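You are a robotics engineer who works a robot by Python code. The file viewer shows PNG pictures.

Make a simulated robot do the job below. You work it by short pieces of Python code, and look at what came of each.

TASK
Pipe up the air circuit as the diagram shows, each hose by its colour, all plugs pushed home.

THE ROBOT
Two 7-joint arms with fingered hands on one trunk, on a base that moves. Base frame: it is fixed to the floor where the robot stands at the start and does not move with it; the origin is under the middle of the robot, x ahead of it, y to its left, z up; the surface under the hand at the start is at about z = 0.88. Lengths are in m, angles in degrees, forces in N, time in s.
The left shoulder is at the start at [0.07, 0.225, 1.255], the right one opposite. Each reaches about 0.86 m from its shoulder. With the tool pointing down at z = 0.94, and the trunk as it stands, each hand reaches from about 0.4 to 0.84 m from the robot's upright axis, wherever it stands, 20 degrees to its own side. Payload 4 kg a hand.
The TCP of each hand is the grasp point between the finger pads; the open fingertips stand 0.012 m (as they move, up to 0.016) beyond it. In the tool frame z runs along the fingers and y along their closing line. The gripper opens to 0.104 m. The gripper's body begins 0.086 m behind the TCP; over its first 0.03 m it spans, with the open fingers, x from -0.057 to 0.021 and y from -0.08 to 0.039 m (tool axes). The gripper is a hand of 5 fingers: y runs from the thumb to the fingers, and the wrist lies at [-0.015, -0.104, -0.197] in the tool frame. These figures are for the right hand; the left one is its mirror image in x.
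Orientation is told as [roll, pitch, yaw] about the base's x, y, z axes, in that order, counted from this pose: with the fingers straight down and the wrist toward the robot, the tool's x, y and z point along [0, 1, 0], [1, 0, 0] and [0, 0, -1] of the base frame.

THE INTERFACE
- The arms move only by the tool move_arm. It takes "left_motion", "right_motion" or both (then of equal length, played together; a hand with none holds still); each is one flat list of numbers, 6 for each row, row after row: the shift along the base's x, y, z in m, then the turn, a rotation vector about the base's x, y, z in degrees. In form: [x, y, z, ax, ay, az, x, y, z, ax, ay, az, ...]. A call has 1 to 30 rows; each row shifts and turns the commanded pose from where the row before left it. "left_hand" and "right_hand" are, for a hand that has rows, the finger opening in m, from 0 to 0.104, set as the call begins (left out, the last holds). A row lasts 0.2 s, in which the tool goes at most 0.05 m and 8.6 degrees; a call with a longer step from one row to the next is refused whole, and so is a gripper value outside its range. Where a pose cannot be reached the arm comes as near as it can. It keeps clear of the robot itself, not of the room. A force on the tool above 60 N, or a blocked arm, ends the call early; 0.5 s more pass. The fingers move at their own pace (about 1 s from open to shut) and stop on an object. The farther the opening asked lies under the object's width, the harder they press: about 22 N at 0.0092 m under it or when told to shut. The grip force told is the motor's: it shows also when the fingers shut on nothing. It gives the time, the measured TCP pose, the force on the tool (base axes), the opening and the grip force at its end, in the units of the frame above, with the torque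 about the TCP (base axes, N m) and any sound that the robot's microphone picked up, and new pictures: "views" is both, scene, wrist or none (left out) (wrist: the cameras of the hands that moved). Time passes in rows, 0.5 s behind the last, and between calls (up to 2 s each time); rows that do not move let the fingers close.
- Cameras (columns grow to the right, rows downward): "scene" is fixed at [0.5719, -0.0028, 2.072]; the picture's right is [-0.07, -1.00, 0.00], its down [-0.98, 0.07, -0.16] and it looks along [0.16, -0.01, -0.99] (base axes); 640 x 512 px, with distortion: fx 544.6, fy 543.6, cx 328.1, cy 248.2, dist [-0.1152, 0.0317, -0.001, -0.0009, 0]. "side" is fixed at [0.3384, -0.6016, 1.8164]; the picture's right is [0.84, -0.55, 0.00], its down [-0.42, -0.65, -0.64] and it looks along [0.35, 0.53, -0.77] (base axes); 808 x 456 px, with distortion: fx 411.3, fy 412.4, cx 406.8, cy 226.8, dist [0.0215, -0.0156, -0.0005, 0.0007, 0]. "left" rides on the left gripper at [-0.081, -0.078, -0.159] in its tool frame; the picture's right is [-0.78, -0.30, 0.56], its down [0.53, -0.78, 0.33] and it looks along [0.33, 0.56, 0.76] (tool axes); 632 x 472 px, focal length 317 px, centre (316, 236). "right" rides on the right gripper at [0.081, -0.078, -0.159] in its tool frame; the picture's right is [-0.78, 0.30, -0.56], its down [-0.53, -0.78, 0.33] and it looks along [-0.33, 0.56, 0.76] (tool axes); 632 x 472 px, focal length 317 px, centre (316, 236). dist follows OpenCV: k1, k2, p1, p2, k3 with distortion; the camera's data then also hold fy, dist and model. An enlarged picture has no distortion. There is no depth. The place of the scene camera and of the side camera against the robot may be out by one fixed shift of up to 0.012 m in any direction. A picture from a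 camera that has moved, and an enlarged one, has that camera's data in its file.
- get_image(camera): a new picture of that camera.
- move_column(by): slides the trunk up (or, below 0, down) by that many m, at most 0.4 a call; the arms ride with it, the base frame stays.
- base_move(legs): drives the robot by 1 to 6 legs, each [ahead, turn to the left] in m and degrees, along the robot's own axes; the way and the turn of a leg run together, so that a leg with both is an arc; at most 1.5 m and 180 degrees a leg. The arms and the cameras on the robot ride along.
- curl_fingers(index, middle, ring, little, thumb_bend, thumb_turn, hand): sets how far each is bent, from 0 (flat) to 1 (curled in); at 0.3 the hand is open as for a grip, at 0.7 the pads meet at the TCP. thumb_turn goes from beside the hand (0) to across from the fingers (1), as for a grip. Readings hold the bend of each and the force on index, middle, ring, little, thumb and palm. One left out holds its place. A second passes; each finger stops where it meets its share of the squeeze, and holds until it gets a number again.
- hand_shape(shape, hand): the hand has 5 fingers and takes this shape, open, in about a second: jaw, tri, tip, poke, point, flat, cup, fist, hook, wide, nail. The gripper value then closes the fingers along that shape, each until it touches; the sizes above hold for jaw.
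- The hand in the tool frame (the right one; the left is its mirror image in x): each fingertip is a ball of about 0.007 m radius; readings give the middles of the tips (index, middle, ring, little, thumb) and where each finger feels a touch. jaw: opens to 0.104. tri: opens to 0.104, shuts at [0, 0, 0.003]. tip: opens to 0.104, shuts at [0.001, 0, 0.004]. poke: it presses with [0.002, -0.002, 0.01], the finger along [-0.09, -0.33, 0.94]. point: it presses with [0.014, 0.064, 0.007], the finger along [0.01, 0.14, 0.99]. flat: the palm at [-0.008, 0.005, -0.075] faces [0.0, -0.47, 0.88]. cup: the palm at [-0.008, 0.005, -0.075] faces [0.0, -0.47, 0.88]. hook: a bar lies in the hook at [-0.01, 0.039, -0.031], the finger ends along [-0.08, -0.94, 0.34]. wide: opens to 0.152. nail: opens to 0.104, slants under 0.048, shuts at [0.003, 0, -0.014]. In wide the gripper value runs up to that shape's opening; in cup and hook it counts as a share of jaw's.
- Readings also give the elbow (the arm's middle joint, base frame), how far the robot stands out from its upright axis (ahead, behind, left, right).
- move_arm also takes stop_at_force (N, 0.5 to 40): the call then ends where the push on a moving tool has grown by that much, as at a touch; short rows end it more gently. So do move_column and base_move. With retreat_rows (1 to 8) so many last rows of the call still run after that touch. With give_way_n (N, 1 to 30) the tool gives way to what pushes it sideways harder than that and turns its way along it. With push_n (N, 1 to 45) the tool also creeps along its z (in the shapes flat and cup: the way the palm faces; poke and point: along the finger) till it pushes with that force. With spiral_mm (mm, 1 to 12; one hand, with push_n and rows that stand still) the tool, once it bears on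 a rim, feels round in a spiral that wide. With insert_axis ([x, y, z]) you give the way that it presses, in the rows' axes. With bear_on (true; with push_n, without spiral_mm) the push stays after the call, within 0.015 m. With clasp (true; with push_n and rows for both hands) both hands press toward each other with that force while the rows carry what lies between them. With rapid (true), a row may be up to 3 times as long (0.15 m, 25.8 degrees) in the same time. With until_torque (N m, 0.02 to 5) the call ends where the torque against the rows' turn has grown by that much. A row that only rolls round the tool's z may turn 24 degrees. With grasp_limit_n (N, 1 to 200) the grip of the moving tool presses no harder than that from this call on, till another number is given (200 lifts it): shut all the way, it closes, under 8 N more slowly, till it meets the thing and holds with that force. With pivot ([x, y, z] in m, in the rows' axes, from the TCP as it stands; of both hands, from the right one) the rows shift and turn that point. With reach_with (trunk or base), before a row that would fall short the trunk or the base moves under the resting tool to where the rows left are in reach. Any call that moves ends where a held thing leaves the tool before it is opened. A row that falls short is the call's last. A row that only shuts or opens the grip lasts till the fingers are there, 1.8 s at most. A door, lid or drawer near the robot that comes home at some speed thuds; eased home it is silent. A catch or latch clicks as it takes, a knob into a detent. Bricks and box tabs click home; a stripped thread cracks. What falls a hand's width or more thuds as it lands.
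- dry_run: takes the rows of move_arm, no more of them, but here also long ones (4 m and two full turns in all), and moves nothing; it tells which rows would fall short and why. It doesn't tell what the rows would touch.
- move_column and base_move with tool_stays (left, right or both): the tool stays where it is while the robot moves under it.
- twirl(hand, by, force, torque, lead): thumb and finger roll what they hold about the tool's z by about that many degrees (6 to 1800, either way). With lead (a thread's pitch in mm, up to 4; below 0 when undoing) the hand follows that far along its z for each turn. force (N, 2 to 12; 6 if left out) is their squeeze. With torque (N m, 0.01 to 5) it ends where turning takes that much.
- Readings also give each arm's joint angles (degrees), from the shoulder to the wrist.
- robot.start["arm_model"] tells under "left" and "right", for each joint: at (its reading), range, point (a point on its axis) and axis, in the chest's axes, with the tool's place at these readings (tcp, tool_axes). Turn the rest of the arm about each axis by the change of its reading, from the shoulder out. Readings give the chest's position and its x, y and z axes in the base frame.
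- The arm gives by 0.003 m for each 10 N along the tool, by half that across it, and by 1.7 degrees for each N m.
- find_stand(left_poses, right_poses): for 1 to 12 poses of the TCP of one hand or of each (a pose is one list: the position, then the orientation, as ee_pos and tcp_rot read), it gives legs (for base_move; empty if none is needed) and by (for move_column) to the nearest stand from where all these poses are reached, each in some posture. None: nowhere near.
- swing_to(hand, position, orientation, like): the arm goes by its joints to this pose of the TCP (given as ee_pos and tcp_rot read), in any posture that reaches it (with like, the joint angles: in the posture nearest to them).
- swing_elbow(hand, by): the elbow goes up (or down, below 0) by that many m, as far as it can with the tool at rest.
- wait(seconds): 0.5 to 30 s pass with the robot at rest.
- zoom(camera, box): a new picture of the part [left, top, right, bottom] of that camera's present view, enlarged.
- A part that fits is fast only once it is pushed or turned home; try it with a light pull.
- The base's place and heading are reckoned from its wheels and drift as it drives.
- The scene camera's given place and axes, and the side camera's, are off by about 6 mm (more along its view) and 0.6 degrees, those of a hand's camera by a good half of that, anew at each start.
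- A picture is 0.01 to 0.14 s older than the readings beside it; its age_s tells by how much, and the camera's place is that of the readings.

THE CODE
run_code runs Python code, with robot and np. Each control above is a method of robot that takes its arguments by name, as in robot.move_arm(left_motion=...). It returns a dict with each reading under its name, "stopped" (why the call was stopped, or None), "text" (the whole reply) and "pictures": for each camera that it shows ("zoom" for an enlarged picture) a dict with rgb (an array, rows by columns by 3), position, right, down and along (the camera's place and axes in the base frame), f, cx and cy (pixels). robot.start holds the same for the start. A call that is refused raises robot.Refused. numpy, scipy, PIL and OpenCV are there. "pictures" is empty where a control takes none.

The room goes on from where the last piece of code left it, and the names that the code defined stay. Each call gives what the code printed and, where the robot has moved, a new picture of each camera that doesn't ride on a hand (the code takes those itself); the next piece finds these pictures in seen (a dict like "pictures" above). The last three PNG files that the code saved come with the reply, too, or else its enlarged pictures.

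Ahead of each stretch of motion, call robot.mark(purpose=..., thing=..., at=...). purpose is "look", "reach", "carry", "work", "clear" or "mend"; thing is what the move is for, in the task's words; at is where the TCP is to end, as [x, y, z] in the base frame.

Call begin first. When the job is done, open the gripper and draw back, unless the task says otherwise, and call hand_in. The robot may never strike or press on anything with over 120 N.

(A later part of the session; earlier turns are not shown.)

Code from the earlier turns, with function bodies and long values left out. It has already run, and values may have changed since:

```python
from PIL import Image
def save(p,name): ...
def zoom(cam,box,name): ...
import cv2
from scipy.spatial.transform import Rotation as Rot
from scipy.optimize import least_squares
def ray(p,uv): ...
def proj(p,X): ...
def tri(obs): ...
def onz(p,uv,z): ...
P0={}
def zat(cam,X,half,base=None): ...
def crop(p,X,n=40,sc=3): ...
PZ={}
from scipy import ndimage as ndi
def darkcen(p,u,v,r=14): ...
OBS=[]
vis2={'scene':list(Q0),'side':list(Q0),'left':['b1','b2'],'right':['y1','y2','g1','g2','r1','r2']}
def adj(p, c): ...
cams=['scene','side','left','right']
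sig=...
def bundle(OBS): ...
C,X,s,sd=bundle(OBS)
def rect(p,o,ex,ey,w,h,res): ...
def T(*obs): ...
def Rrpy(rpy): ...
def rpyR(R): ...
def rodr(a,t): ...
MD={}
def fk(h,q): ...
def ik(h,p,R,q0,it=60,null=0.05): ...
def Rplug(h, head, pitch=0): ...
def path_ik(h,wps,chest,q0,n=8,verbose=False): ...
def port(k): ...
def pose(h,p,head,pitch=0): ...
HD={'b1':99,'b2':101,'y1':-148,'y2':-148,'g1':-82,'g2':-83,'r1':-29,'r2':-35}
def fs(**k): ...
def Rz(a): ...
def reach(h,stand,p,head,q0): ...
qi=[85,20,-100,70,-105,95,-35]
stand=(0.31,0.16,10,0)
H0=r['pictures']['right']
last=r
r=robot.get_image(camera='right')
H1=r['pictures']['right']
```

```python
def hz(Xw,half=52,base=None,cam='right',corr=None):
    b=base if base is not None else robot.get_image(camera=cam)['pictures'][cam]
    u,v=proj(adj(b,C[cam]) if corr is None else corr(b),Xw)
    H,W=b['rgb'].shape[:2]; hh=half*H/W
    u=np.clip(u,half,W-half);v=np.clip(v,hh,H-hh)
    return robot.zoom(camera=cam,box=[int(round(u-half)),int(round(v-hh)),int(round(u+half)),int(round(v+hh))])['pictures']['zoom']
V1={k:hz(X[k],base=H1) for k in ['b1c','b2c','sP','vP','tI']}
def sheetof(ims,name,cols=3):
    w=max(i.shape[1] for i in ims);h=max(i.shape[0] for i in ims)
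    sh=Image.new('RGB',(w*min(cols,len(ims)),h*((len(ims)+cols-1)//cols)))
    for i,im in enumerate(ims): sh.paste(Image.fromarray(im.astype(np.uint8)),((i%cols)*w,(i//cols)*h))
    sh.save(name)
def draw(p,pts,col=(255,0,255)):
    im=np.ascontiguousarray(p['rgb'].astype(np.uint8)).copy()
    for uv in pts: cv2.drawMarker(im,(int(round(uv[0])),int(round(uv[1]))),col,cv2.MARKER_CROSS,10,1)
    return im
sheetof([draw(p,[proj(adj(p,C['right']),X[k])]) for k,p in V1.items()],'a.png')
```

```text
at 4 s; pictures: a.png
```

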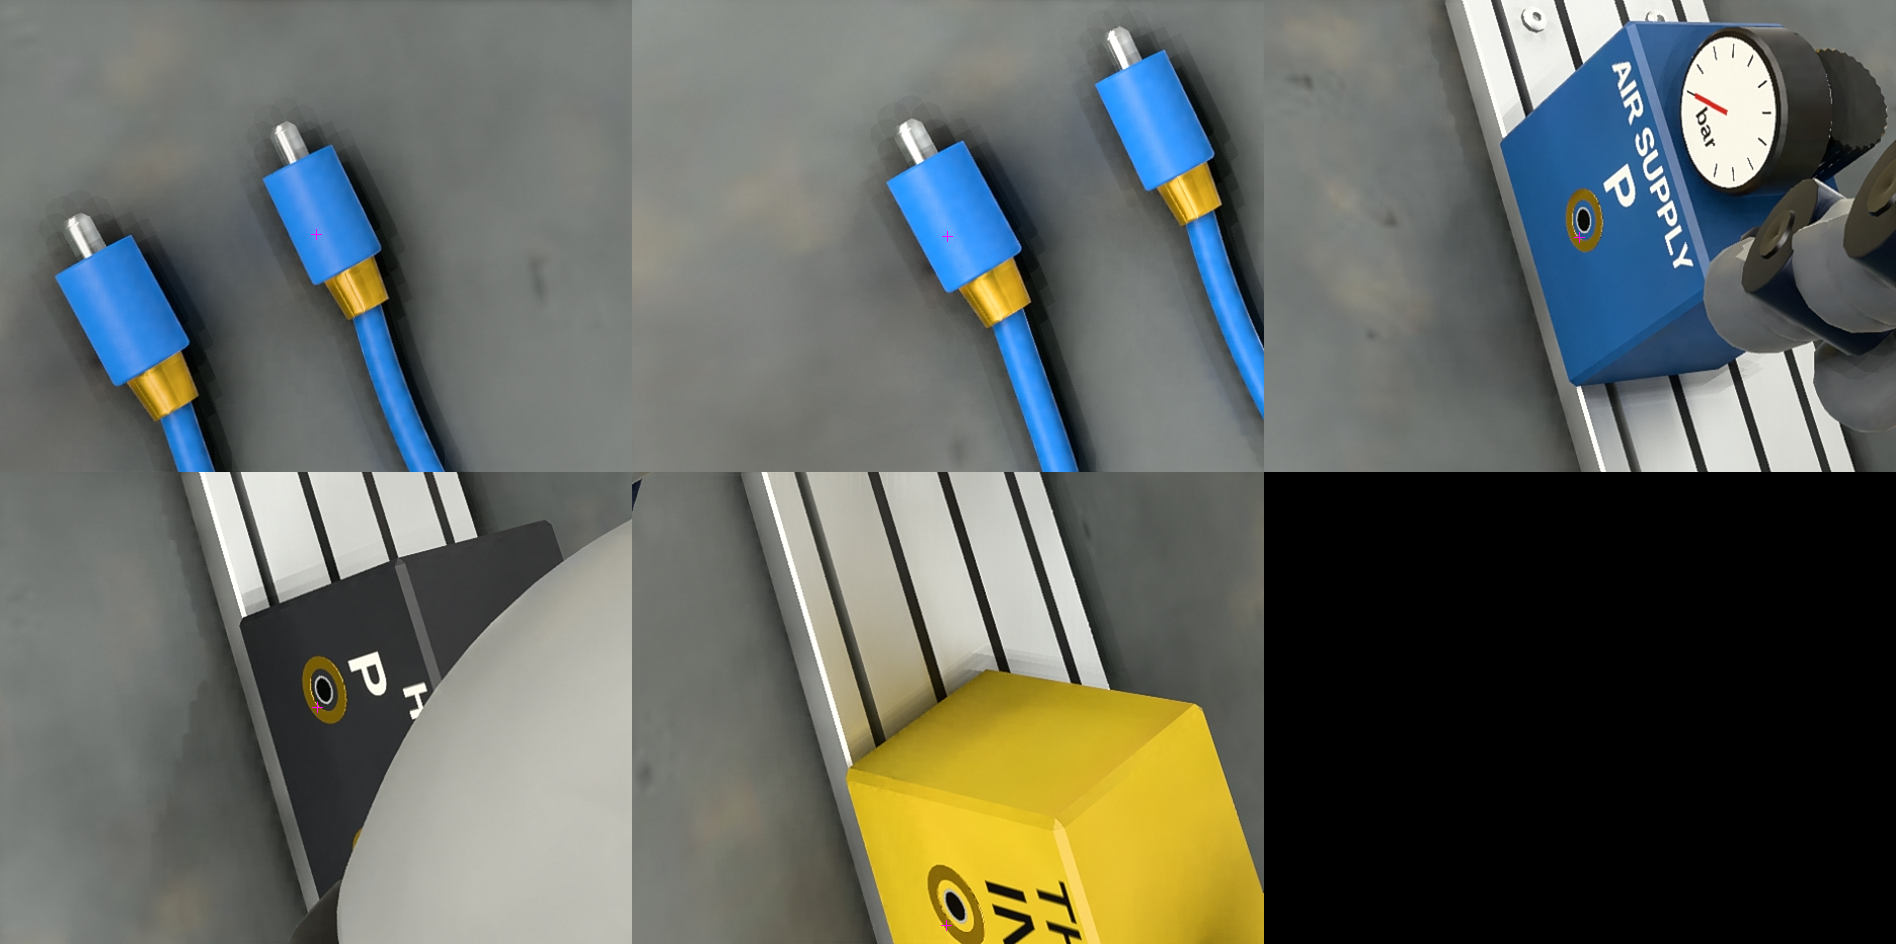

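```python
def projN(p,Xs):
    d=np.asarray(Xs,float)-p['position'];z=d@p['along']
    return np.stack([p['cx']+p['f']*(d@p['right'])/z,p['cy']+p['f']*(d@p['down'])/z],-1)
def axis_of(hd,el):
    a,e=np.radians([hd,el]);return np.array([np.cos(a)*np.cos(e),np.sin(a)*np.cos(e),np.sin(e)])
def circ(c,a,r,n=40):
    u=np.cross(a,[0.01,0.02,1.]);u/=np.linalg.norm(u);v=np.cross(a,u);t=np.linspace(0,2*np.pi,n,endpoint=False)
    return c+r*(np.cos(t)[:,None]*u+np.sin(t)[:,None]*v)
ANG=np.linspace(0,2*np.pi,180,endpoint=False);DIRS=np.stack([np.cos(ANG),np.sin(ANG)],1)
def sd_hull(pts,Q):
    from scipy.spatial import ConvexHull
    e=ConvexHull(pts).equations
    return (Q@e[:,:2].T+e[:,2]).max(1)
def colscore(rgb,col):
    f=cv2.GaussianBlur(rgb.astype(np.float32),(0,0),0.7);R,G,B=f[...,0],f[...,1],f[...,2]
    if col=='b': return (B-R)/(B+R+20)-0.27
    if col=='g': return (G-np.maximum(R,B*0.9))/(G+R+20)-0.17
    if col=='r': return (R-np.maximum(G,B))/(R+G+20)-0.25
    if col=='y': return (np.minimum(R,G)-B)/(G+B+20)-0.22
DIM={'L':0.027,'r':0.009,'Lt':0.008,'rt':0.003,'Lf':0.011,'rf':0.0065}
def edgepts(p,col):
    m=(colscore(p['rgb'],col)>0).astype(np.uint8)
    m=cv2.morphologyEx(m,cv2.MORPH_OPEN,np.ones((3,3),np.uint8))
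    m4=cv2.resize(m,None,fx=2,fy=2,interpolation=cv2.INTER_NEAREST)
    cs,_=cv2.findContours(m4,cv2.RETR_EXTERNAL,cv2.CHAIN_APPROX_NONE)
    return (np.concatenate([c[:,0] for c in cs])[::3]+.5)/2-.5
def bodysil(p,c,a,L=None,r=None):
    L=L or DIM['L'];r=r or DIM['r']
    return projN(p,np.vstack([circ(c+a*L/2,a,r),circ(c-a*L/2,a,r)]))
def fitplug(ps,col,c0,hd0,el0=0,freedim=False,zfix=None,elsig=None,bands=(25,10,4,2.5),E=None):
    Es=E or [edgepts(p,col) for p in ps]
    x=np.array(list(c0)+[hd0,el0,DIM['L'],DIM['r']],float)
    for band in bands:
        a=axis_of(x[3],x[4]);sel=[]
        for p,e in zip(ps,Es):
            d=sd_hull(bodysil(p,x[:3],a,x[5],x[6]),e)
            fer=projN(p,np.vstack([circ(x[:3]-a*x[5]/2,a,DIM['rf']*1.1),circ(x[:3]-a*(x[5]/2+0.03),a,DIM['rf']*1.1)]))
            tip=projN(p,np.vstack([circ(x[:3]+a*x[5]/2,a,DIM['rt']*1.2),circ(x[:3]+a*(x[5]/2+DIM['Lt']),a,DIM['rt']*1.2)]))
            sel.append(e[(np.abs(d)<band)&(sd_hull(fer,e)>0)&((sd_hull(tip,e)>0))])
        def f(y):
            a=axis_of(y[3],y[4])
            r=[sd_hull(bodysil(p,y[:3],a,y[5],y[6]),e) for p,e in zip(ps,sel)]
            pr=[(y[5]-DIM['L'])/(1 if freedim else 1e-6),(y[6]-DIM['r'])/(1 if freedim else 1e-6)]
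            if zfix is not None: pr.append((y[2]-zfix)/1e-5)
            if elsig is not None: pr.append((y[4]-el0)/elsig*5)
            r=np.concatenate(r);k=band/3
            return np.concatenate([np.sign(r)*k*np.sqrt(np.log1p((r/k)**2)),pr])
        s=least_squares(f,x,x_scale=[1e-3]*3+[2,2,1e-3,1e-3],diff_step=None,max_nfev=40);x=s.x
    return x,float(np.sqrt(np.mean(s.fun**2))),sel
def overlay(p,x,sel=None):
    im=np.ascontiguousarray(p['rgb'].astype(np.uint8)).copy();a=axis_of(x[3],x[4]);c=x[:3];L=x[5]
    for cc,r in [(c+a*L/2,x[6]),(c-a*L/2,x[6]),(c+a*(L/2+DIM['Lt']-0.001),DIM['rt']*.9),(c+a*L/2,DIM['rt'])]:
        cv2.polylines(im,[np.round(projN(p,circ(cc,a,r))*8).astype(np.int32)],True,(255,0,255),1,cv2.LINE_AA,3)
    h=cv2.convexHull(np.round(bodysil(p,c,a,L,x[6])*8).astype(np.int32));cv2.polylines(im,[h],True,(255,0,255),1,cv2.LINE_AA,3)
    if sel is not None:
        for u,v in sel[::2]: im[int(round(v)),int(round(u))]=(255,255,255)
    return im
ims=[]
for cam,k,p in [('right','b1',V1['b1c']),('right','b2',V1['b2c']),('left','b1',PZ['left','b1']),('right','g1',PZ['right','g1']),('scene','r1',PZ['scene','r1']),('right','y2',PZ['right','y2'])]:
    pa=adj(p,C[cam])
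    x,e,sel=fitplug([pa],k[0],X[k+'c'],HD[k],freedim=True,zfix=0.8903,elsig=3)
    print(cam,k,x,e);ims.append(overlay(pa,x,sel[0]))
sheetof(ims,'a.png')
```

```text
right b1 [  0.6612   0.2911   0.8903 101.8744  -0.2648   0.0259   0.0077] 0.4418514376327138
right b2 [  0.6211   0.2839   0.8903 104.5651  -0.3945   0.026    0.0077] 0.49847275454121837
left b1 [  0.6589   0.2875   0.8903 101.9945  -0.1728   0.0256   0.0077] 0.4147429312562972
right g1 [  0.7084  -0.367    0.8903 -81.802   -0.2233   0.0255   0.0076] 0.42147602803610035
scene r1 [  0.7366  -0.4595   0.8903 -30.6143  -0.1131   0.025    0.0076] 0.32499943952727545
right y2 [   0.6004   -0.2015    0.8903 -147.9771    0.1907    0.0256    0.0077] 0.3613738904578888
at 4 s; pictures: a.png
```

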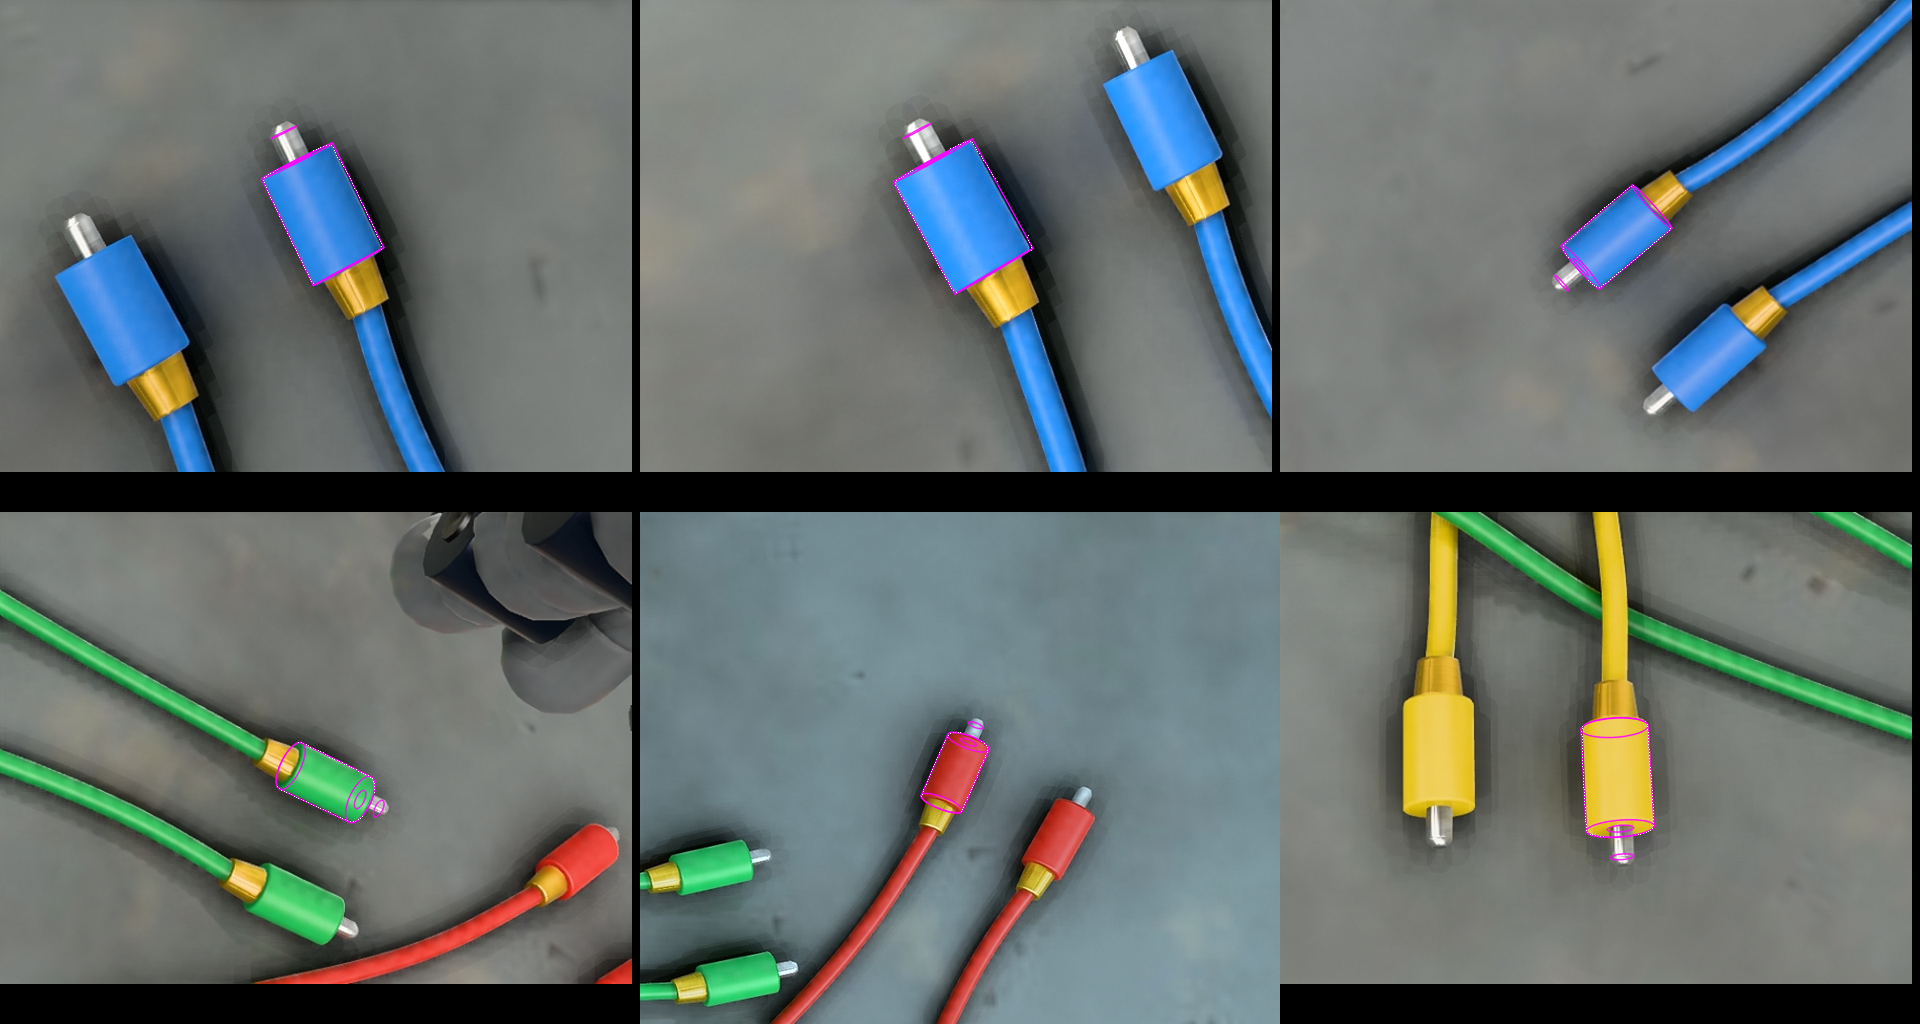

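```python
DIM.update(L=0.0258,r=0.0076,Lt=0.009,rt=0.0026,rf=0.0058)
from scipy.interpolate import PchipInterpolator
PITCH=7.0
def cur(r=None,h='right'):
    r=r or last
    return np.array(r[h+'_ee_pos']),Rrpy(r[h+'_tcp_rot'])
def plan(p0,R0_,wps,vmax=0.04,wmax=7.5,ease=True):
    # wps: list of (pos,R); smooth path, rows of shift+rotvec
    P=[p0]+[np.array(w[0],float) for w in wps];Rs=[R0_]+[w[1] for w in wps]
    rv=[Rot.from_matrix(b@a.T).as_rotvec() for a,b in zip(Rs[:-1],Rs[1:])]
    seg=np.array([max(np.linalg.norm(b-a)/vmax,np.degrees(np.linalg.norm(v))/wmax,1e-3) for a,b,v in zip(P[:-1],P[1:],rv)])
    T=np.concatenate([[0],np.cumsum(seg)]);sp=PchipInterpolator(T,np.array(P))
    def at(t):
        i=min(np.searchsorted(T,t,side='right')-1,len(seg)-1)
        return sp(t),Rot.from_rotvec(rv[i]*(t-T[i])/seg[i]).as_matrix()@Rs[i]
    n=max(1,int(np.ceil(T[-1])))+(1 if ease and T[-1]>1.5 else 0)
    while True:
        w=np.ones(n)
        if ease and n>=3: w[0]=0.55;w[-1]=0.4
        if ease and n>=6: w[-2]=0.75
        ts=np.concatenate([[0],np.cumsum(w)])/w.sum()*T[-1]
        ps=[at(t) for t in ts]
        rows=np.array([np.concatenate([b[0]-a[0],np.degrees(Rot.from_matrix(b[1]@a[1].T).as_rotvec())]) for a,b in zip(ps[:-1],ps[1:])])
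        if np.linalg.norm(rows[:,:3],axis=1).max()<=min(0.049,vmax*1.25) and np.linalg.norm(rows[:,3:],axis=1).max()<=8.4: return rows
        n+=1
def show(r):
    p,R=cur(r);x=R[:,0]
    print('t',r['time_s'],'stopped',r['stopped'],'pos',p,'head %.1f pitch %.1f roll %.1f'%(np.degrees(np.arctan2(x[1],x[0])),np.degrees(np.arcsin(x[2])),np.degrees(np.arcsin(R[2,1]))),'F',r['right_force'],'T',r['right_ft_torque'],'gap',r['right_finger_gap'],'grip',r['right_finger_force'],'ff',r['right_finger forces'])
    print('   q',r['right_joint angles'],'elbow',r['right_elbow'],'chest',r['chest position'])
    known=('time_s','left_','right_','trunk','robot x','stands out','chest')
    for l in r['text'].split('\n'):
        if not l.startswith(known): print('   >>',l)
def mv(rows,**k):
    global last
    rows=np.asarray(rows,float).reshape(-1,6)
    r=robot.move_arm(right_motion=[float(v) for v in rows.ravel()],**k);last=r;show(r);return r
def go(wps,vmax=0.04,wmax=7.5,**k):
    rows=plan(*cur(),wps,vmax,wmax)
    assert len(rows)<=30,len(rows)
    return mv(rows,**k)
def dry(wps):
    p,R=cur();rows=[]
    for q,Rq in wps:
        rows.append(np.concatenate([np.array(q)-p,np.degrees(Rot.from_matrix(Rq@R.T).as_rotvec())]));p,R=np.array(q),Rq
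    r=robot.dry_run(right_motion=[float(v) for v in np.ravel(rows)]);print(r['text'])
def RP(hd,pitch=None): return Rplug('right',hd,PITCH if pitch is None else pitch)
b1=np.array([0.6612,0.2911,0.8903])
dry([(b1+[0,0,.06],RP(102)),(b1,RP(102)),(b1+[0.05,0,.07],RP(60)),([0.80,0.26,0.93],RP(-2)),([0.885,0.257,0.928],RP(-2))])
```

```text
every row is in reach
right fingertips at the last pose, as now bent (base frame): [[0.89, 0.198, 0.927], [0.873, 0.198, 0.924], [0.853, 0.265, 0.981], [0.84, 0.266, 0.985], [0.887, 0.316, 0.927]]
at 4 s; pictures: scene, side
```

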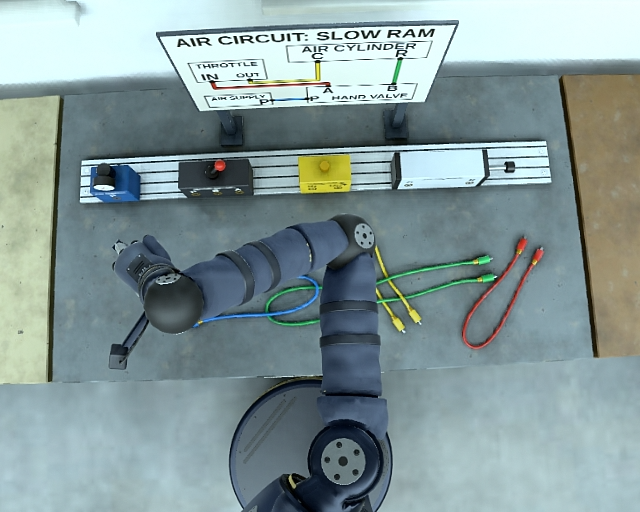

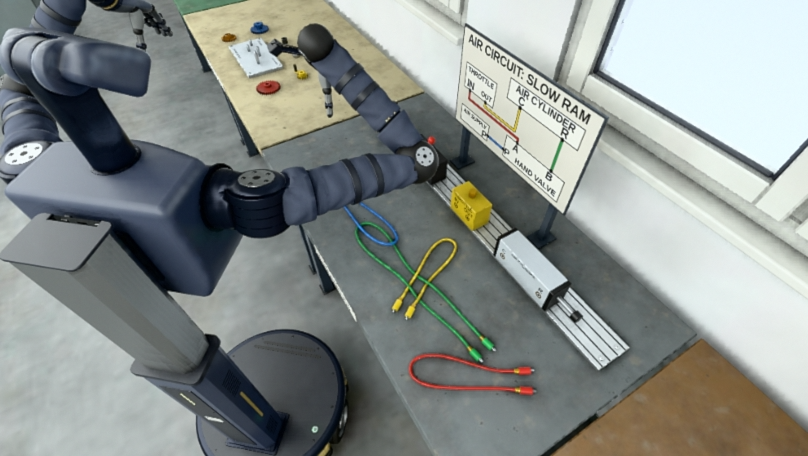

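```python
BACK=0.0055
def grasp_pt(c,hd): return np.array(c)-BACK*axis_of(hd,0)
g=grasp_pt(b1,102)
robot.mark(purpose='reach',thing='blue hose plug',at=[float(v) for v in g])
r=go([(g+[0,0,0.045],RP(102))],right_hand=0.028,views='wrist')
print(r['right_fingertips'])
H2=robot.get_image(camera='right')['pictures']['right'];save(H2,'b.png')
V2={k:hz(v,base=H2) for k,v in [('b1c',b1),('b2c',[0.6211,0.2839,0.8903]),('sP',X['sP']),('vP',X['vP'])]}
V2['hand']=hz(cur()[0],base=H2,half=70)
sheetof([p['rgb'] for p in V2.values()],'a.png')
```

```text
t 6.0 stopped None pos [0.6596 0.287  0.9353] head 101.8 pitch 6.6 roll 0.2 F [0.1, 0.3, 0.1] T [0.02, -0.03, -0.01] gap 0.029 grip 0.0 ff [0.0, 0.1, 0.0, 0.0, 0.0, 0.1]
   q [46.4, 49.5, -66.6, 124.7, -156.6, 97.2, -78.6] elbow [0.6786, -0.0614, 1.1103] chest [0.1765, 0.0782, 1.2597]
   >> right joints allow a turn about the tool's z of: [270.0, -80.0]
[[0.0094, 0.021, 0.0039], [-0.0089, 0.0208, 0.0037], [-0.025, -0.0067, -0.0545], [-0.037, -0.0075, -0.062], [-0.0002, -0.0218, 0.0021]]
at 6 s; pictures: scene, side, b.png, a.png
```

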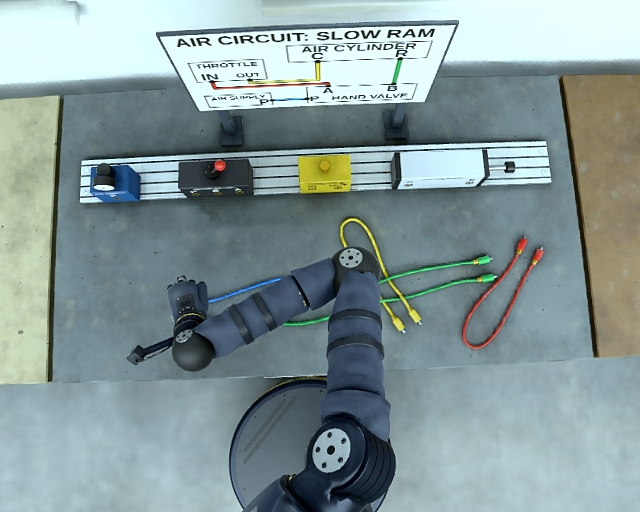

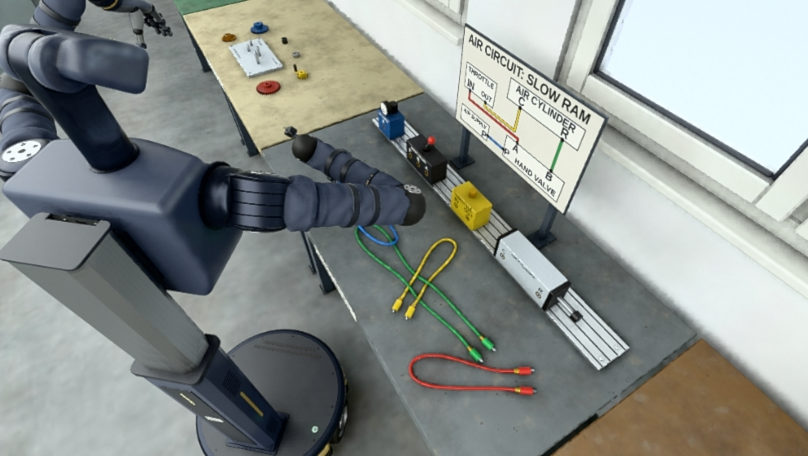

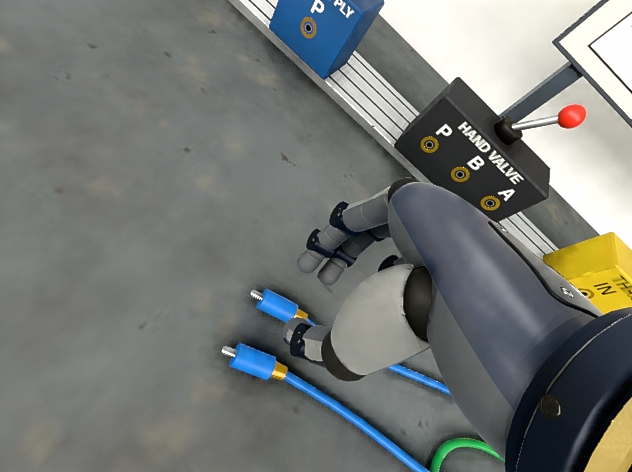

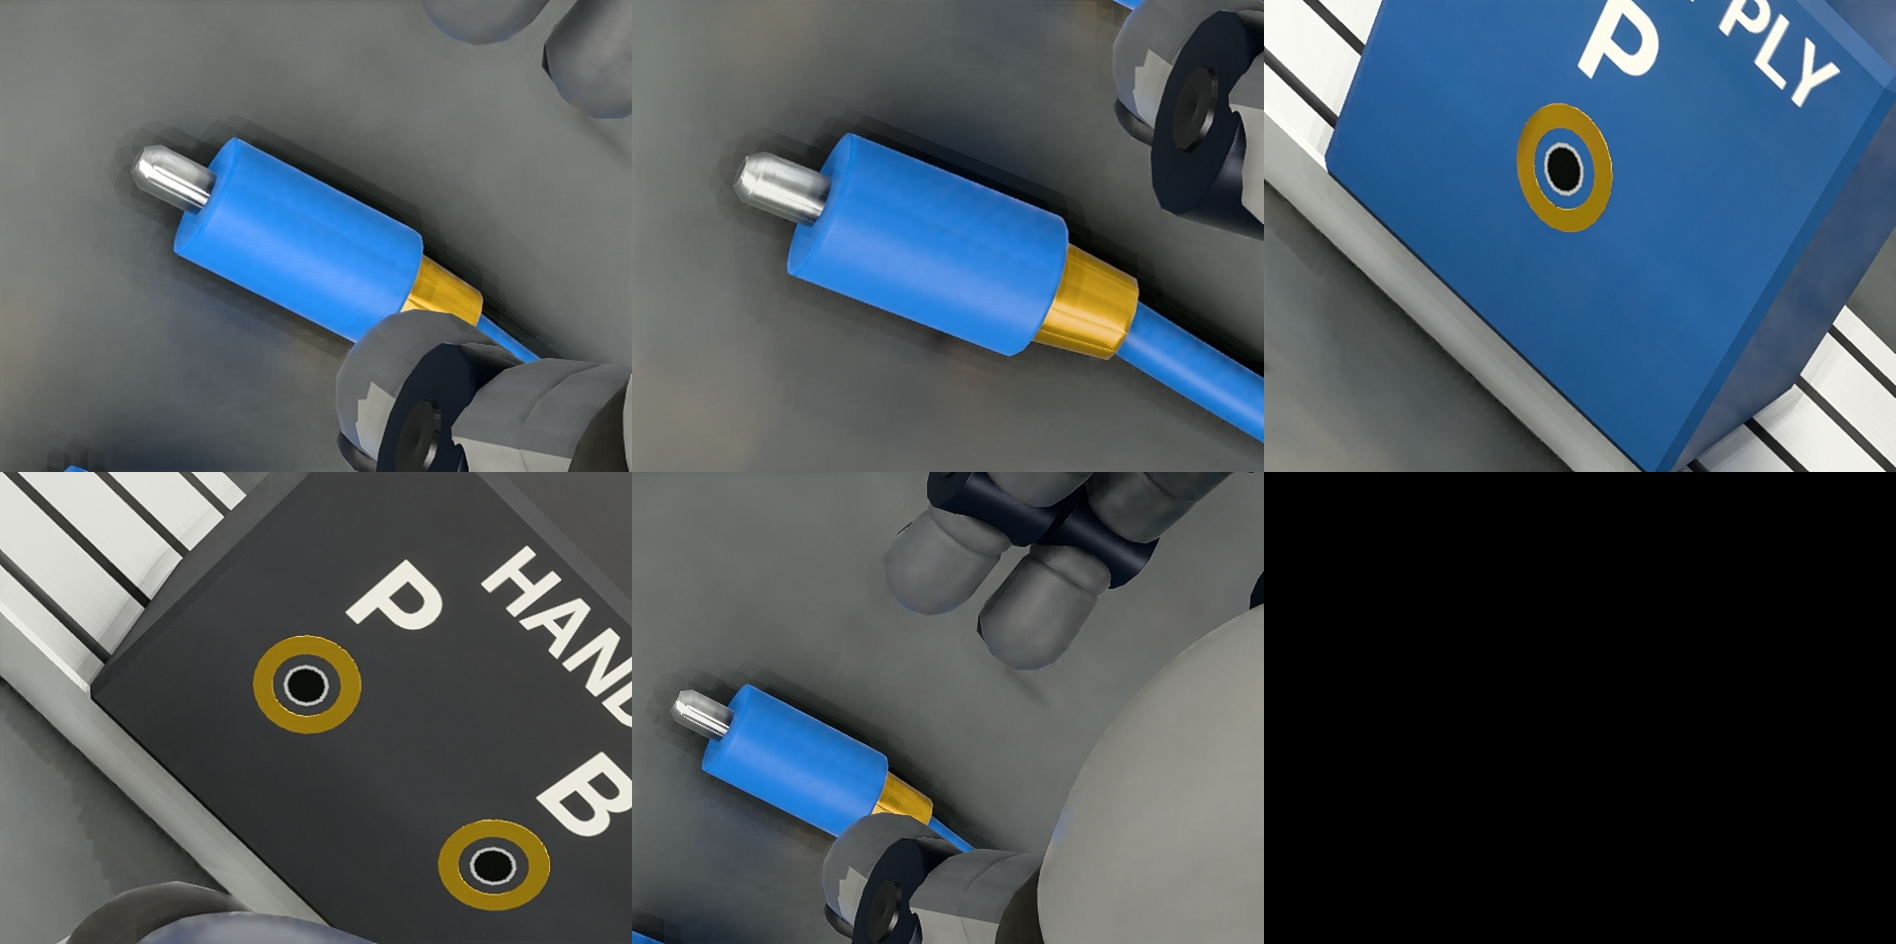

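```python
def portcen(p,guess,rad=60):
    # centre of the dark hole, seeded near guess; returns uv
    g=cv2.GaussianBlur(p['rgb'].astype(np.float32),(0,0),0.8)
    R,G,B=g[...,0],g[...,1],g[...,2]
    gold=((R-B)/(R+B+10)>0.45)&(R>G*1.05)&(R>60)
    lum=g.mean(2)
    best=None
    for th in (30,42):
        lab,n=ndi.label(lum<th)
        for i,sl in enumerate(ndi.find_objects(lab)):
            m=lab[sl]==i+1;A=m.sum()
            if A<25 or A>9000: continue
            ys,xs=np.nonzero(m);c=np.array([xs.mean()+sl[1].start,ys.mean()+sl[0].start])
            d=np.linalg.norm(c-guess)
            if d>rad: continue
            cov=np.cov(xs,ys);fill=A/(4*np.pi*np.sqrt(max(np.linalg.det(cov),1e-6)))
            if fill<0.96: continue
            if best is None or d<best[0]-1: best=(d,c,A)
    return None if best is None else best[1]
OB=[] # cam,name,p,uv,sigma_px,pose,stand
for c,n,p,uv in OBS:
    if len(n)==2: OB.append((c,n,p,uv,0.6,c+'0',0))
for cam in vis2:
    for k in vis2[cam]:
        if (cam,k) in [('right','r2')]: continue
        pa=adj(PZ[cam,k],C[cam])
        x,e,sel=fitplug([pa],k[0],X[k+'c'],HD[k],zfix=0.8903,elsig=1,bands=(10,4,2.5))
        OB.append((cam,k+'c',PZ[cam,k],proj(pa,x[:3]),0.8,cam+'0',0))
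        if cam=='scene': HD[k]=x[3]
print({k:round(v,1) for k,v in HD.items()})
V2['vB']=hz(X['vB'],base=H2);V2['vA']=hz(X['vA'],base=H2)
for V,pid in [(V1,'p1'),(V2,'p2')]:
    for k,p in V.items():
        pa=adj(p,C['right'])
        if k in('b1c','b2c'):
            x,e,sel=fitplug([pa],'b',X[k]+[.002,.004,0],103,elsig=1,bands=(40,25,10,4,2.5))
            print(pid,k,x,e);OB.append(('right',k,p,proj(pa,x[:3]),1.0,pid,1))
        elif k!='hand':
            c=portcen(p,proj(pa,X[k]),100);print(pid,k,c,proj(pa,X[k]))
            if c is not None: OB.append(('right',k,p,c,0.8,pid,1))
tp,tR=cur()
TIPS=[(V2['hand'],tp+tR@np.array(last['right_fingertips'][0]),np.array([931-632,566-472.])),(V2['hand'],tp+tR@np.array(last['right_fingertips'][1]),np.array([1029-632,621-472.]))]
for p,Xw,uv in TIPS: print('tip',proj(p,Xw),proj(adj(p,C['right']),Xw),uv)
def stand_T(s,p,org):
    # odometry-frame camera -> world
    Rm=Rz(np.degrees(s[2]));q=dict(p);o=np.array([org[0],org[1],0])
    q['position']=Rm@(np.asarray(p['position'])-o)+o+[s[0],s[1],0]
    for a in('right','down','along'):q[a]=Rm@np.asarray(p[a])
    return q
ORG={1:(0.177,0.077)}
def bundle2():
    global C,X,ST,PN
    names=sorted({o[1] for o in OB});pids=sorted({o[5] for o in OB if o[0] in('left','right')});sts=sorted(ORG)
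    x0=np.concatenate([C[c] for c in cams]+[ST.get(s,np.zeros(3)) for s in sts]+[PN.get(q,np.zeros(6)) for q in pids]+[X[n] for n in names])
    def un(x):
        i=24;Cc={c:x[6*j:6*j+6] for j,c in enumerate(cams)}
        St={s:x[i+3*j:i+3*j+3] for j,s in enumerate(sts)};i+=3*len(sts)
        Pn={q:x[i+6*j:i+6*j+6] for j,q in enumerate(pids)};i+=6*len(pids)
        return Cc,St,Pn,dict(zip(names,x[i:].reshape(-1,3))),i
    pre=[]
    for c,n,p,uv,sg,pid,st in OB:
        R=np.array([p['right'],p['down'],p['along']]).T;U,_,Vt=np.linalg.svd(R);pre.append(U@Vt)
    pre=np.array(pre);pos=np.array([o[2]['position'] for o in OB]);K=np.array([[o[2]['f'],o[2]['cx'],o[2]['cy']] for o in OB]);UV=np.array([o[3] for o in OB]);SG=np.array([o[4] for o in OB])
    og=np.array([list(ORG.get(o[6],(0,0)))+[0] for o in OB])
    def f(x):
        Cc,St,Pn,Xx,_=un(x)
        cc=np.array([Cc[o[0]]+Pn.get(o[5],0) for o in OB]);ss=np.array([St.get(o[6],np.zeros(3)) for o in OB]);W=np.array([Xx[o[1]] for o in OB])
        W=Rot.from_rotvec(np.outer(-ss[:,2],[0,0,1])).apply(W-og-ss*[1,1,0])+og
        d=np.einsum('nji,nj->ni',pre,W-pos)-cc[:,:3];d=Rot.from_rotvec(-cc[:,3:]).apply(d)
        r=[((K[:,1:]+K[:,:1]*d[:,:2]/d[:,2:]-UV)/SG[:,None]).ravel()]
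        r+=[Cc[c]/sig[c] for c in cams]+[St[s]/[.015,.015,.02] for s in sts]+[Pn[q]/([.0004]*3+[.0012]*3) for q in pids]
        r+=[(proj(adj(p,Cc['right']),Xw)-uv)/4 for p,Xw,uv in TIPS]
        zs=np.array([Xx[n][2] for n in names if len(n)==3 and n[2]=='c']);r.append((zs-zs.mean())/0.0003)
        Pp=np.array([Xx[n] for n in P0]);r.append((Pp[:,2]-Pp[:,2].mean())/0.0002)
        r.append((Pp[:,0]-np.polyval(np.polyfit(Pp[:,1],Pp[:,0],1),Pp[:,1]))/0.0003)
        return np.concatenate(r)
    s=least_squares(f,x0,x_scale=0.001,loss='soft_l1',max_nfev=40)
    C,ST,PN,Xn,i=un(s.x);X.update(Xn);sd=np.sqrt(np.diag(np.linalg.inv(s.jac.T@s.jac)))
    print('rms',np.sqrt(np.mean(s.fun**2)),'max',np.abs(s.fun).max())
    print('right',C['right'][:3]*1000,np.degrees(C['right'][3:]),'sd',sd[18:21]*1000,np.degrees(sd[21:24]))
    for k in sts: print('stand',k,ST[k][:2]*1000,np.degrees(ST[k][2]))
    for q in pids: print('  pose',q,(PN[q][:3]*1000).round(2),np.degrees(PN[q][3:]).round(3))
    res=np.linalg.norm(s.fun[:2*len(OB)].reshape(-1,2),axis=1)
    print('outliers',[(o[1],o[5],round(e,1)) for o,e in zip(OB,res) if e>3])
    return {n:sd[i+3*j:i+3*j+3] for j,n in enumerate(names)}
ST={};PN={}
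SD=bundle2()
def W2O(Xw,st):
    s=ST[st];o=np.array([*ORG[st],0]);return Rz(-np.degrees(s[2]))@(np.asarray(Xw)-o-[s[0],s[1],0])+o
for n in SD: print(n,X[n],W2O(X[n],1),(SD[n]*1000).round(1))
```

```text
{'b1': np.float64(101.7), 'b2': np.float64(103.4), 'y1': np.float64(-149.1), 'y2': np.float64(-148.2), 'g1': np.float64(-82.8), 'g2': np.float64(-83.5), 'r1': np.float64(-30.6), 'r2': np.float64(-36.8)}
p1 b1c [  0.66     0.2907   0.8968 101.9283  -0.0294   0.0258   0.0076] 0.48011710092232024
p1 b2c [  0.6204   0.2837   0.8963 104.5938  -0.0524   0.0258   0.0076] 0.532720718970634
p1 sP [319.2649 219.8278] [314.7094 236.5692]
p1 vP [323.3906 217.5677] [317.4086 235.3092]
p1 tI [323.0038 433.8679] [313.583  452.5983]
p2 b1c [  0.66     0.2919   0.8887 102.1215   0.1007   0.0258   0.0076] 0.46524235280562914
p2 b2c [  0.6199   0.2847   0.8883 104.5057   0.0429   0.0258   0.0076] 0.49906786263342123
p2 sP [299.4199 168.7413] [315.3548 196.1094]
p2 vP [305.7212 213.1293] [318.526  236.7067]
p2 vB [304.1405 214.491 ] [314.5363 237.3018]
p2 vA [309.7935 213.8967] [318.6876 236.0412]
tip [311.5033  74.4194] [294.0479  82.3813] [299.  94.]
tip [410.0316 139.1549] [392.505  146.2944] [397. 149.]
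rms 0.8148733214174987 max 6.462937066105354
right [ 2.2583 -0.8808 -2.4334] [ 0.4001 -0.0942  0.338 ] sd [0.5496 0.7414 2.0381] [0.1347 0.1047 0.1545]
stand 1 [ 0.8552 -1.9764] -0.07789838608350717
  pose left0 [-0.02 -0.01  0.06] [-0.006 -0.    -0.016]
  pose p1 [-0.07  0.06  0.03] [-0.024 -0.018  0.014]
  pose p2 [ 0.02 -0.07 -0.01] [ 0.023 -0.008 -0.007]
  pose right0 [ 0.05 -0.   -0.05] [0.019 0.013 0.009]
outliers [('y2c', 'scene0', np.float64(4.9)), ('y2c', 'side0', np.float64(7.8))]
b1c [0.6617 0.2907 0.8885] [0.6605 0.2933 0.8885] [2.2 1.6 2.1]
b2c [0.6214 0.2836 0.8885] [0.6202 0.2862 0.8885] [2.1 1.5 2.1]
cC [ 0.8853 -0.2097  0.9264] [ 0.8848 -0.2067  0.9264] [1.9 1.6 2.1]
cR [ 0.8806 -0.346   0.9264] [ 0.8803 -0.3431  0.9264] [1.9 1.7 2.1]
g1c [ 0.7113 -0.3661  0.8886] [ 0.711  -0.3634  0.8886] [1.7 1.4 2.1]
g2c [ 0.6703 -0.3706  0.8885] [ 0.67   -0.368   0.8885] [1.7 1.4 2.1]
r1c [ 0.7384 -0.459   0.8884] [ 0.7383 -0.4563  0.8884] [1.9 1.6 2.1]
r2c [ 0.7115 -0.4928  0.8885] [ 0.7114 -0.4901  0.8885] [1.9 1.7 2.1]
sP [0.9073 0.4338 0.9263] [0.906  0.4368 0.9263] [2.8 2.1 2.1]
tI [0.8924 0.0009 0.9264] [0.8917 0.0038 0.9264] [2.  1.6 2.1]
tO [ 0.8906 -0.0554  0.9263] [ 0.8899 -0.0524  0.9263] [1.9 1.6 2.1]
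vA [0.8979 0.1601 0.9264] [0.897  0.1631 0.9264] [2.2 1.7 2.1]
vB [0.8996 0.2082 0.9264] [0.8985 0.2112 0.9264] [2.3 1.8 2.1]
vP [0.9012 0.2564 0.9264] [0.9001 0.2593 0.9264] [2.4 1.8 2.1]
y1c [ 0.5858 -0.1629  0.8885] [ 0.5853 -0.1604  0.8885] [1.4 1.1 2.1]
y2c [ 0.6022 -0.1996  0.8896] [ 0.6017 -0.1971  0.8896] [1.5 1.1 2.3]
at 6 s; pictures: 093_zoom.png, 094_zoom.png
```

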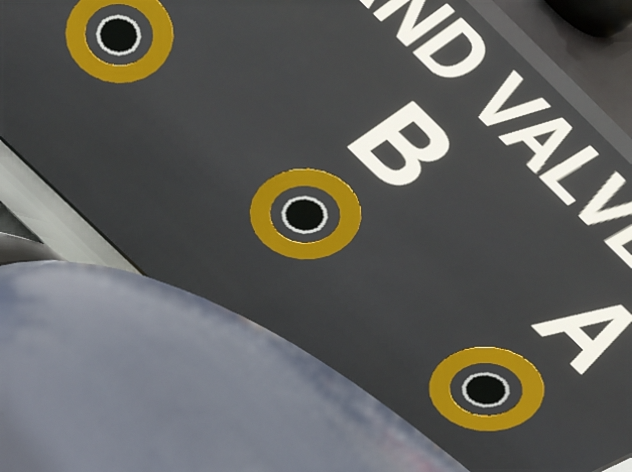

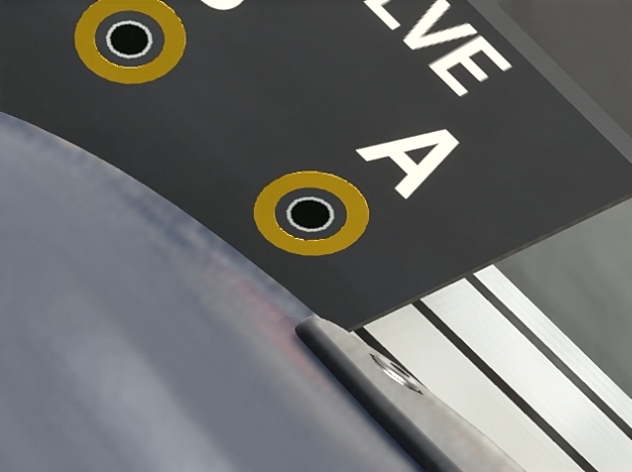

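```python
BACK=0.006
b1=W2O(X['b1c'],1);g=grasp_pt(b1,102)
p,R=cur()
rows=plan(p,R,[([g[0],g[1],0.915],RP(102)),([g[0],g[1],0.897],RP(102))],vmax=0.012,ease=False)
rows=np.vstack([rows,[[0,0,-0.001,0,0,0]]*8])
r=mv(rows,stop_at_force=2.5)
print(r['right_fingertips'])
p=hz(cur()[0],half=70);save(p,'a.png')
```

```text
t 9.9 stopped stopped in row 12 (right hand): the force on the tool changed by as much as was asked; the commanded pose now lies on the row's line, as far along as the tool got pos [0.6632 0.2879 0.8925] head 101.9 pitch 7.3 roll -0.1 F [0.2, 0.4, 2.2] T [-0.02, -0.05, 0.0] gap 0.0286 grip 0.1 ff [0.0, 1.6, 0.0, 0.0, 0.1, 0.1]
   q [42.9, 49.5, -69.1, 120.5, -161.0, 90.8, -77.1] elbow [0.6758, -0.0696, 1.0996] chest [0.1766, 0.0786, 1.2597]
   >> right joints allow a turn about the tool's z of: [280.0, -80.0]
   >> stopped in row 12 (right hand): the force on the tool changed by as much as was asked; the commanded pose now lies on the row's line, as far along as the tool got
[[0.0094, 0.021, 0.0039], [-0.0089, 0.0208, 0.0037], [-0.025, -0.0067, -0.0545], [-0.037, -0.0075, -0.062], [-0.0002, -0.0218, 0.0021]]
at 10 s; pictures: scene, side, a.png
```

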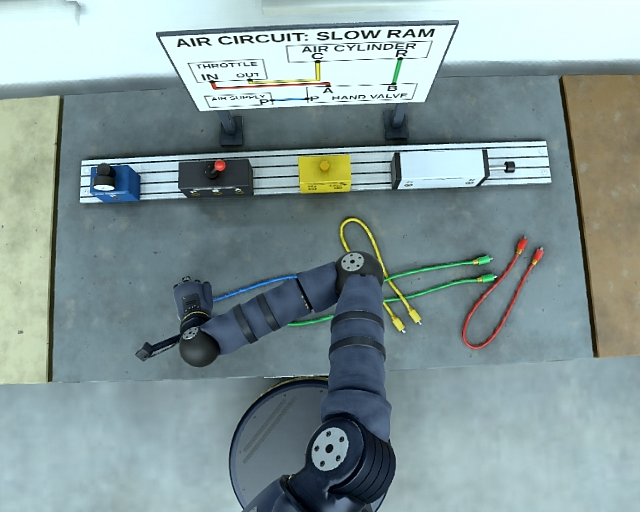

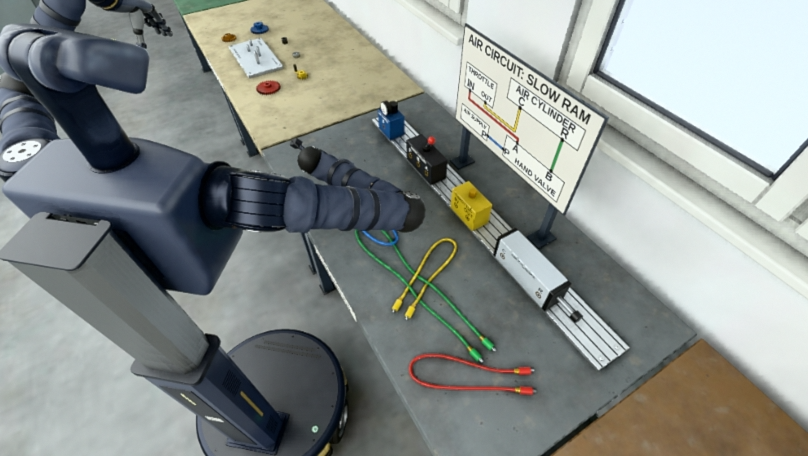

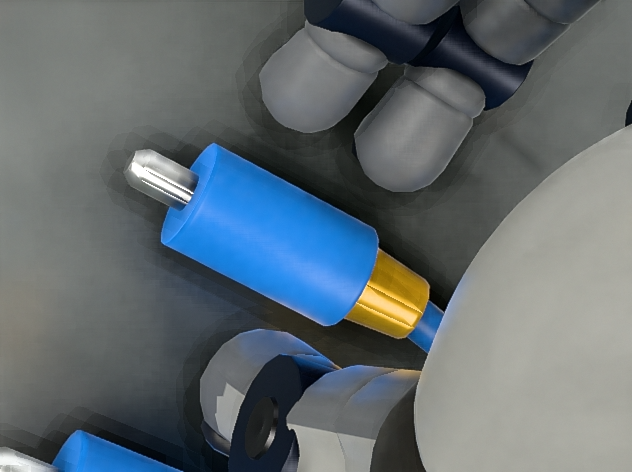

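```python
ZT=0.8807;ZP=ZT+0.0076
pa=adj(p,C['right'])
x,e,sel=fitplug([pa],'b',b1,102,elsig=1,zfix=ZP,freedim=True)
tp,tR=cur();print(x,e,'in tool',tR.T@(x[:3]-tp)*1000)
DIM.update(L=x[5],r=x[6])
OB.append(('right','b1c',p,proj(pa,x[:3]),1.0,'p3',1))
off=tR[:,1]*((x[:3]-tp)@tR[:,1]+0.0004)
robot.mark(purpose='reach',thing='blue hose plug',at=[float(v) for v in tp])
r=mv([[off[0],off[1],0.0005,0,0,0]]+[[0]*6]*3,right_hand=0.0)
print(r['right_fingertips'],r['text'])
p=hz(cur()[0],half=70);save(p,'a.png')
```

```text
[  0.6612   0.2927   0.8883 102.093    0.1439   0.0258   0.0078] 0.625588256038311 in tool [ 4.5585 -0.9223  4.8199]
t 11.8 stopped None pos [0.6635 0.2853 0.894 ] head 101.9 pitch 7.3 roll -0.2 F [-0.4, 0.2, 0.5] T [0.01, 0.02, 0.05] gap 0.01 grip 15.8 ff [6.6, 7.9, 0.0, 0.1, 13.5, 0.0]
   q [42.7, 49.6, -69.1, 120.7, -161.0, 90.8, -76.9] elbow [0.6729, -0.0684, 1.0982] chest [0.1768, 0.0785, 1.2597]
   >> right joints allow a turn about the tool's z of: [280.0, -80.0]
[[0.0093, 0.011, 0.0036], [-0.008, 0.0108, 0.0035], [-0.0247, -0.0073, -0.0629], [-0.0364, -0.0069, -0.0683], [0.0001, -0.0125, 0.0017]] time_s: 11.8
left_ee_pos: [0.3566, 0.6608, 1.2744]
left_tcp_rot: [0.0, -0.1, 47.3]
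left_force: [0.0, -0.4, 0.7]
left_mean force: [0.03, 0.39, -0.3]
left_ft_torque: [-0.01, 0.03, 0.01]
left_finger_gap: 0.1036
left_finger_force: 0.0
left_shape: jaw
left_bend: [0.3, 0.3, 0.3, 0.3, 0.3, 0.97]
left_finger forces: [0.0, 0.1, 0.0, 0.0, 0.0, 0.0]
left_fingertips: [[-0.0067, 0.0575, 0.0031], [0.011, 0.0591, 0.0047], [0.0278, 0.0603, 0.0005], [0.0424, 0.057, -0.0189], [0.0006, -0.0592, 0.0016]]
left_joint angles: [88.1, 47.9, -46.8, 101.7, 67.2, -106.0, 40.9]
left_elbow: [0.0453, 0.6127, 1.2671]
right_ee_pos: [0.6635, 0.2853, 0.894]
right_tcp_rot: [7.3, 0.2, 11.9]
right_force: [-0.4, 0.2, 0.5]
right_mean force: [-0.3, -0.1, -0.01]
right_ft_torque: [0.01, 0.02, 0.05]
right_finger_gap: 0.01
right_finger_force: 15.8
right_shape: tri
right_bend: [0.67, 0.68, 1.0, 1.0, 0.65, 1.0]
right_finger forces: [6.6, 7.9, 0.0, 0.1, 13.5, 0.0]
right_fingertips: [[0.0093, 0.011, 0.0036], [-0.008, 0.0108, 0.0035], [-0.0247, -0.0073, -0.0629], [-0.0364, -0.0069, -0.0683], [0.0001, -0.0125, 0.0017]]
right_touch: [[0.008, 0.0063, 0.0048], [-0.0068, 0.0066, 0.0029], -, -, [0.0002, -0.0071, 0.0032]]
right_joint angles: [42.7, 49.6, -69.1, 120.7, -161.0, 90.8, -76.9]
right_elbow: [0.6729, -0.0684, 1.0982]
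right joints allow a turn about the tool's z of: [280.0, -80.0]
trunk travel left (down, up): [-0.756, 0.184]
robot x, y, heading: [0.1772, 0.0735, 47.3]
stands out: [0.627, 0.27, 0.541, 0.537]
chest position: [0.1768, 0.0785, 1.2597]
chest axes: [[0.6782, 0.7348, -0.0001], [-0.7348, 0.6782, 0.0001], [0.0001, 0.0001, 1.0]]
at 12 s; pictures: scene, side, a.png
```

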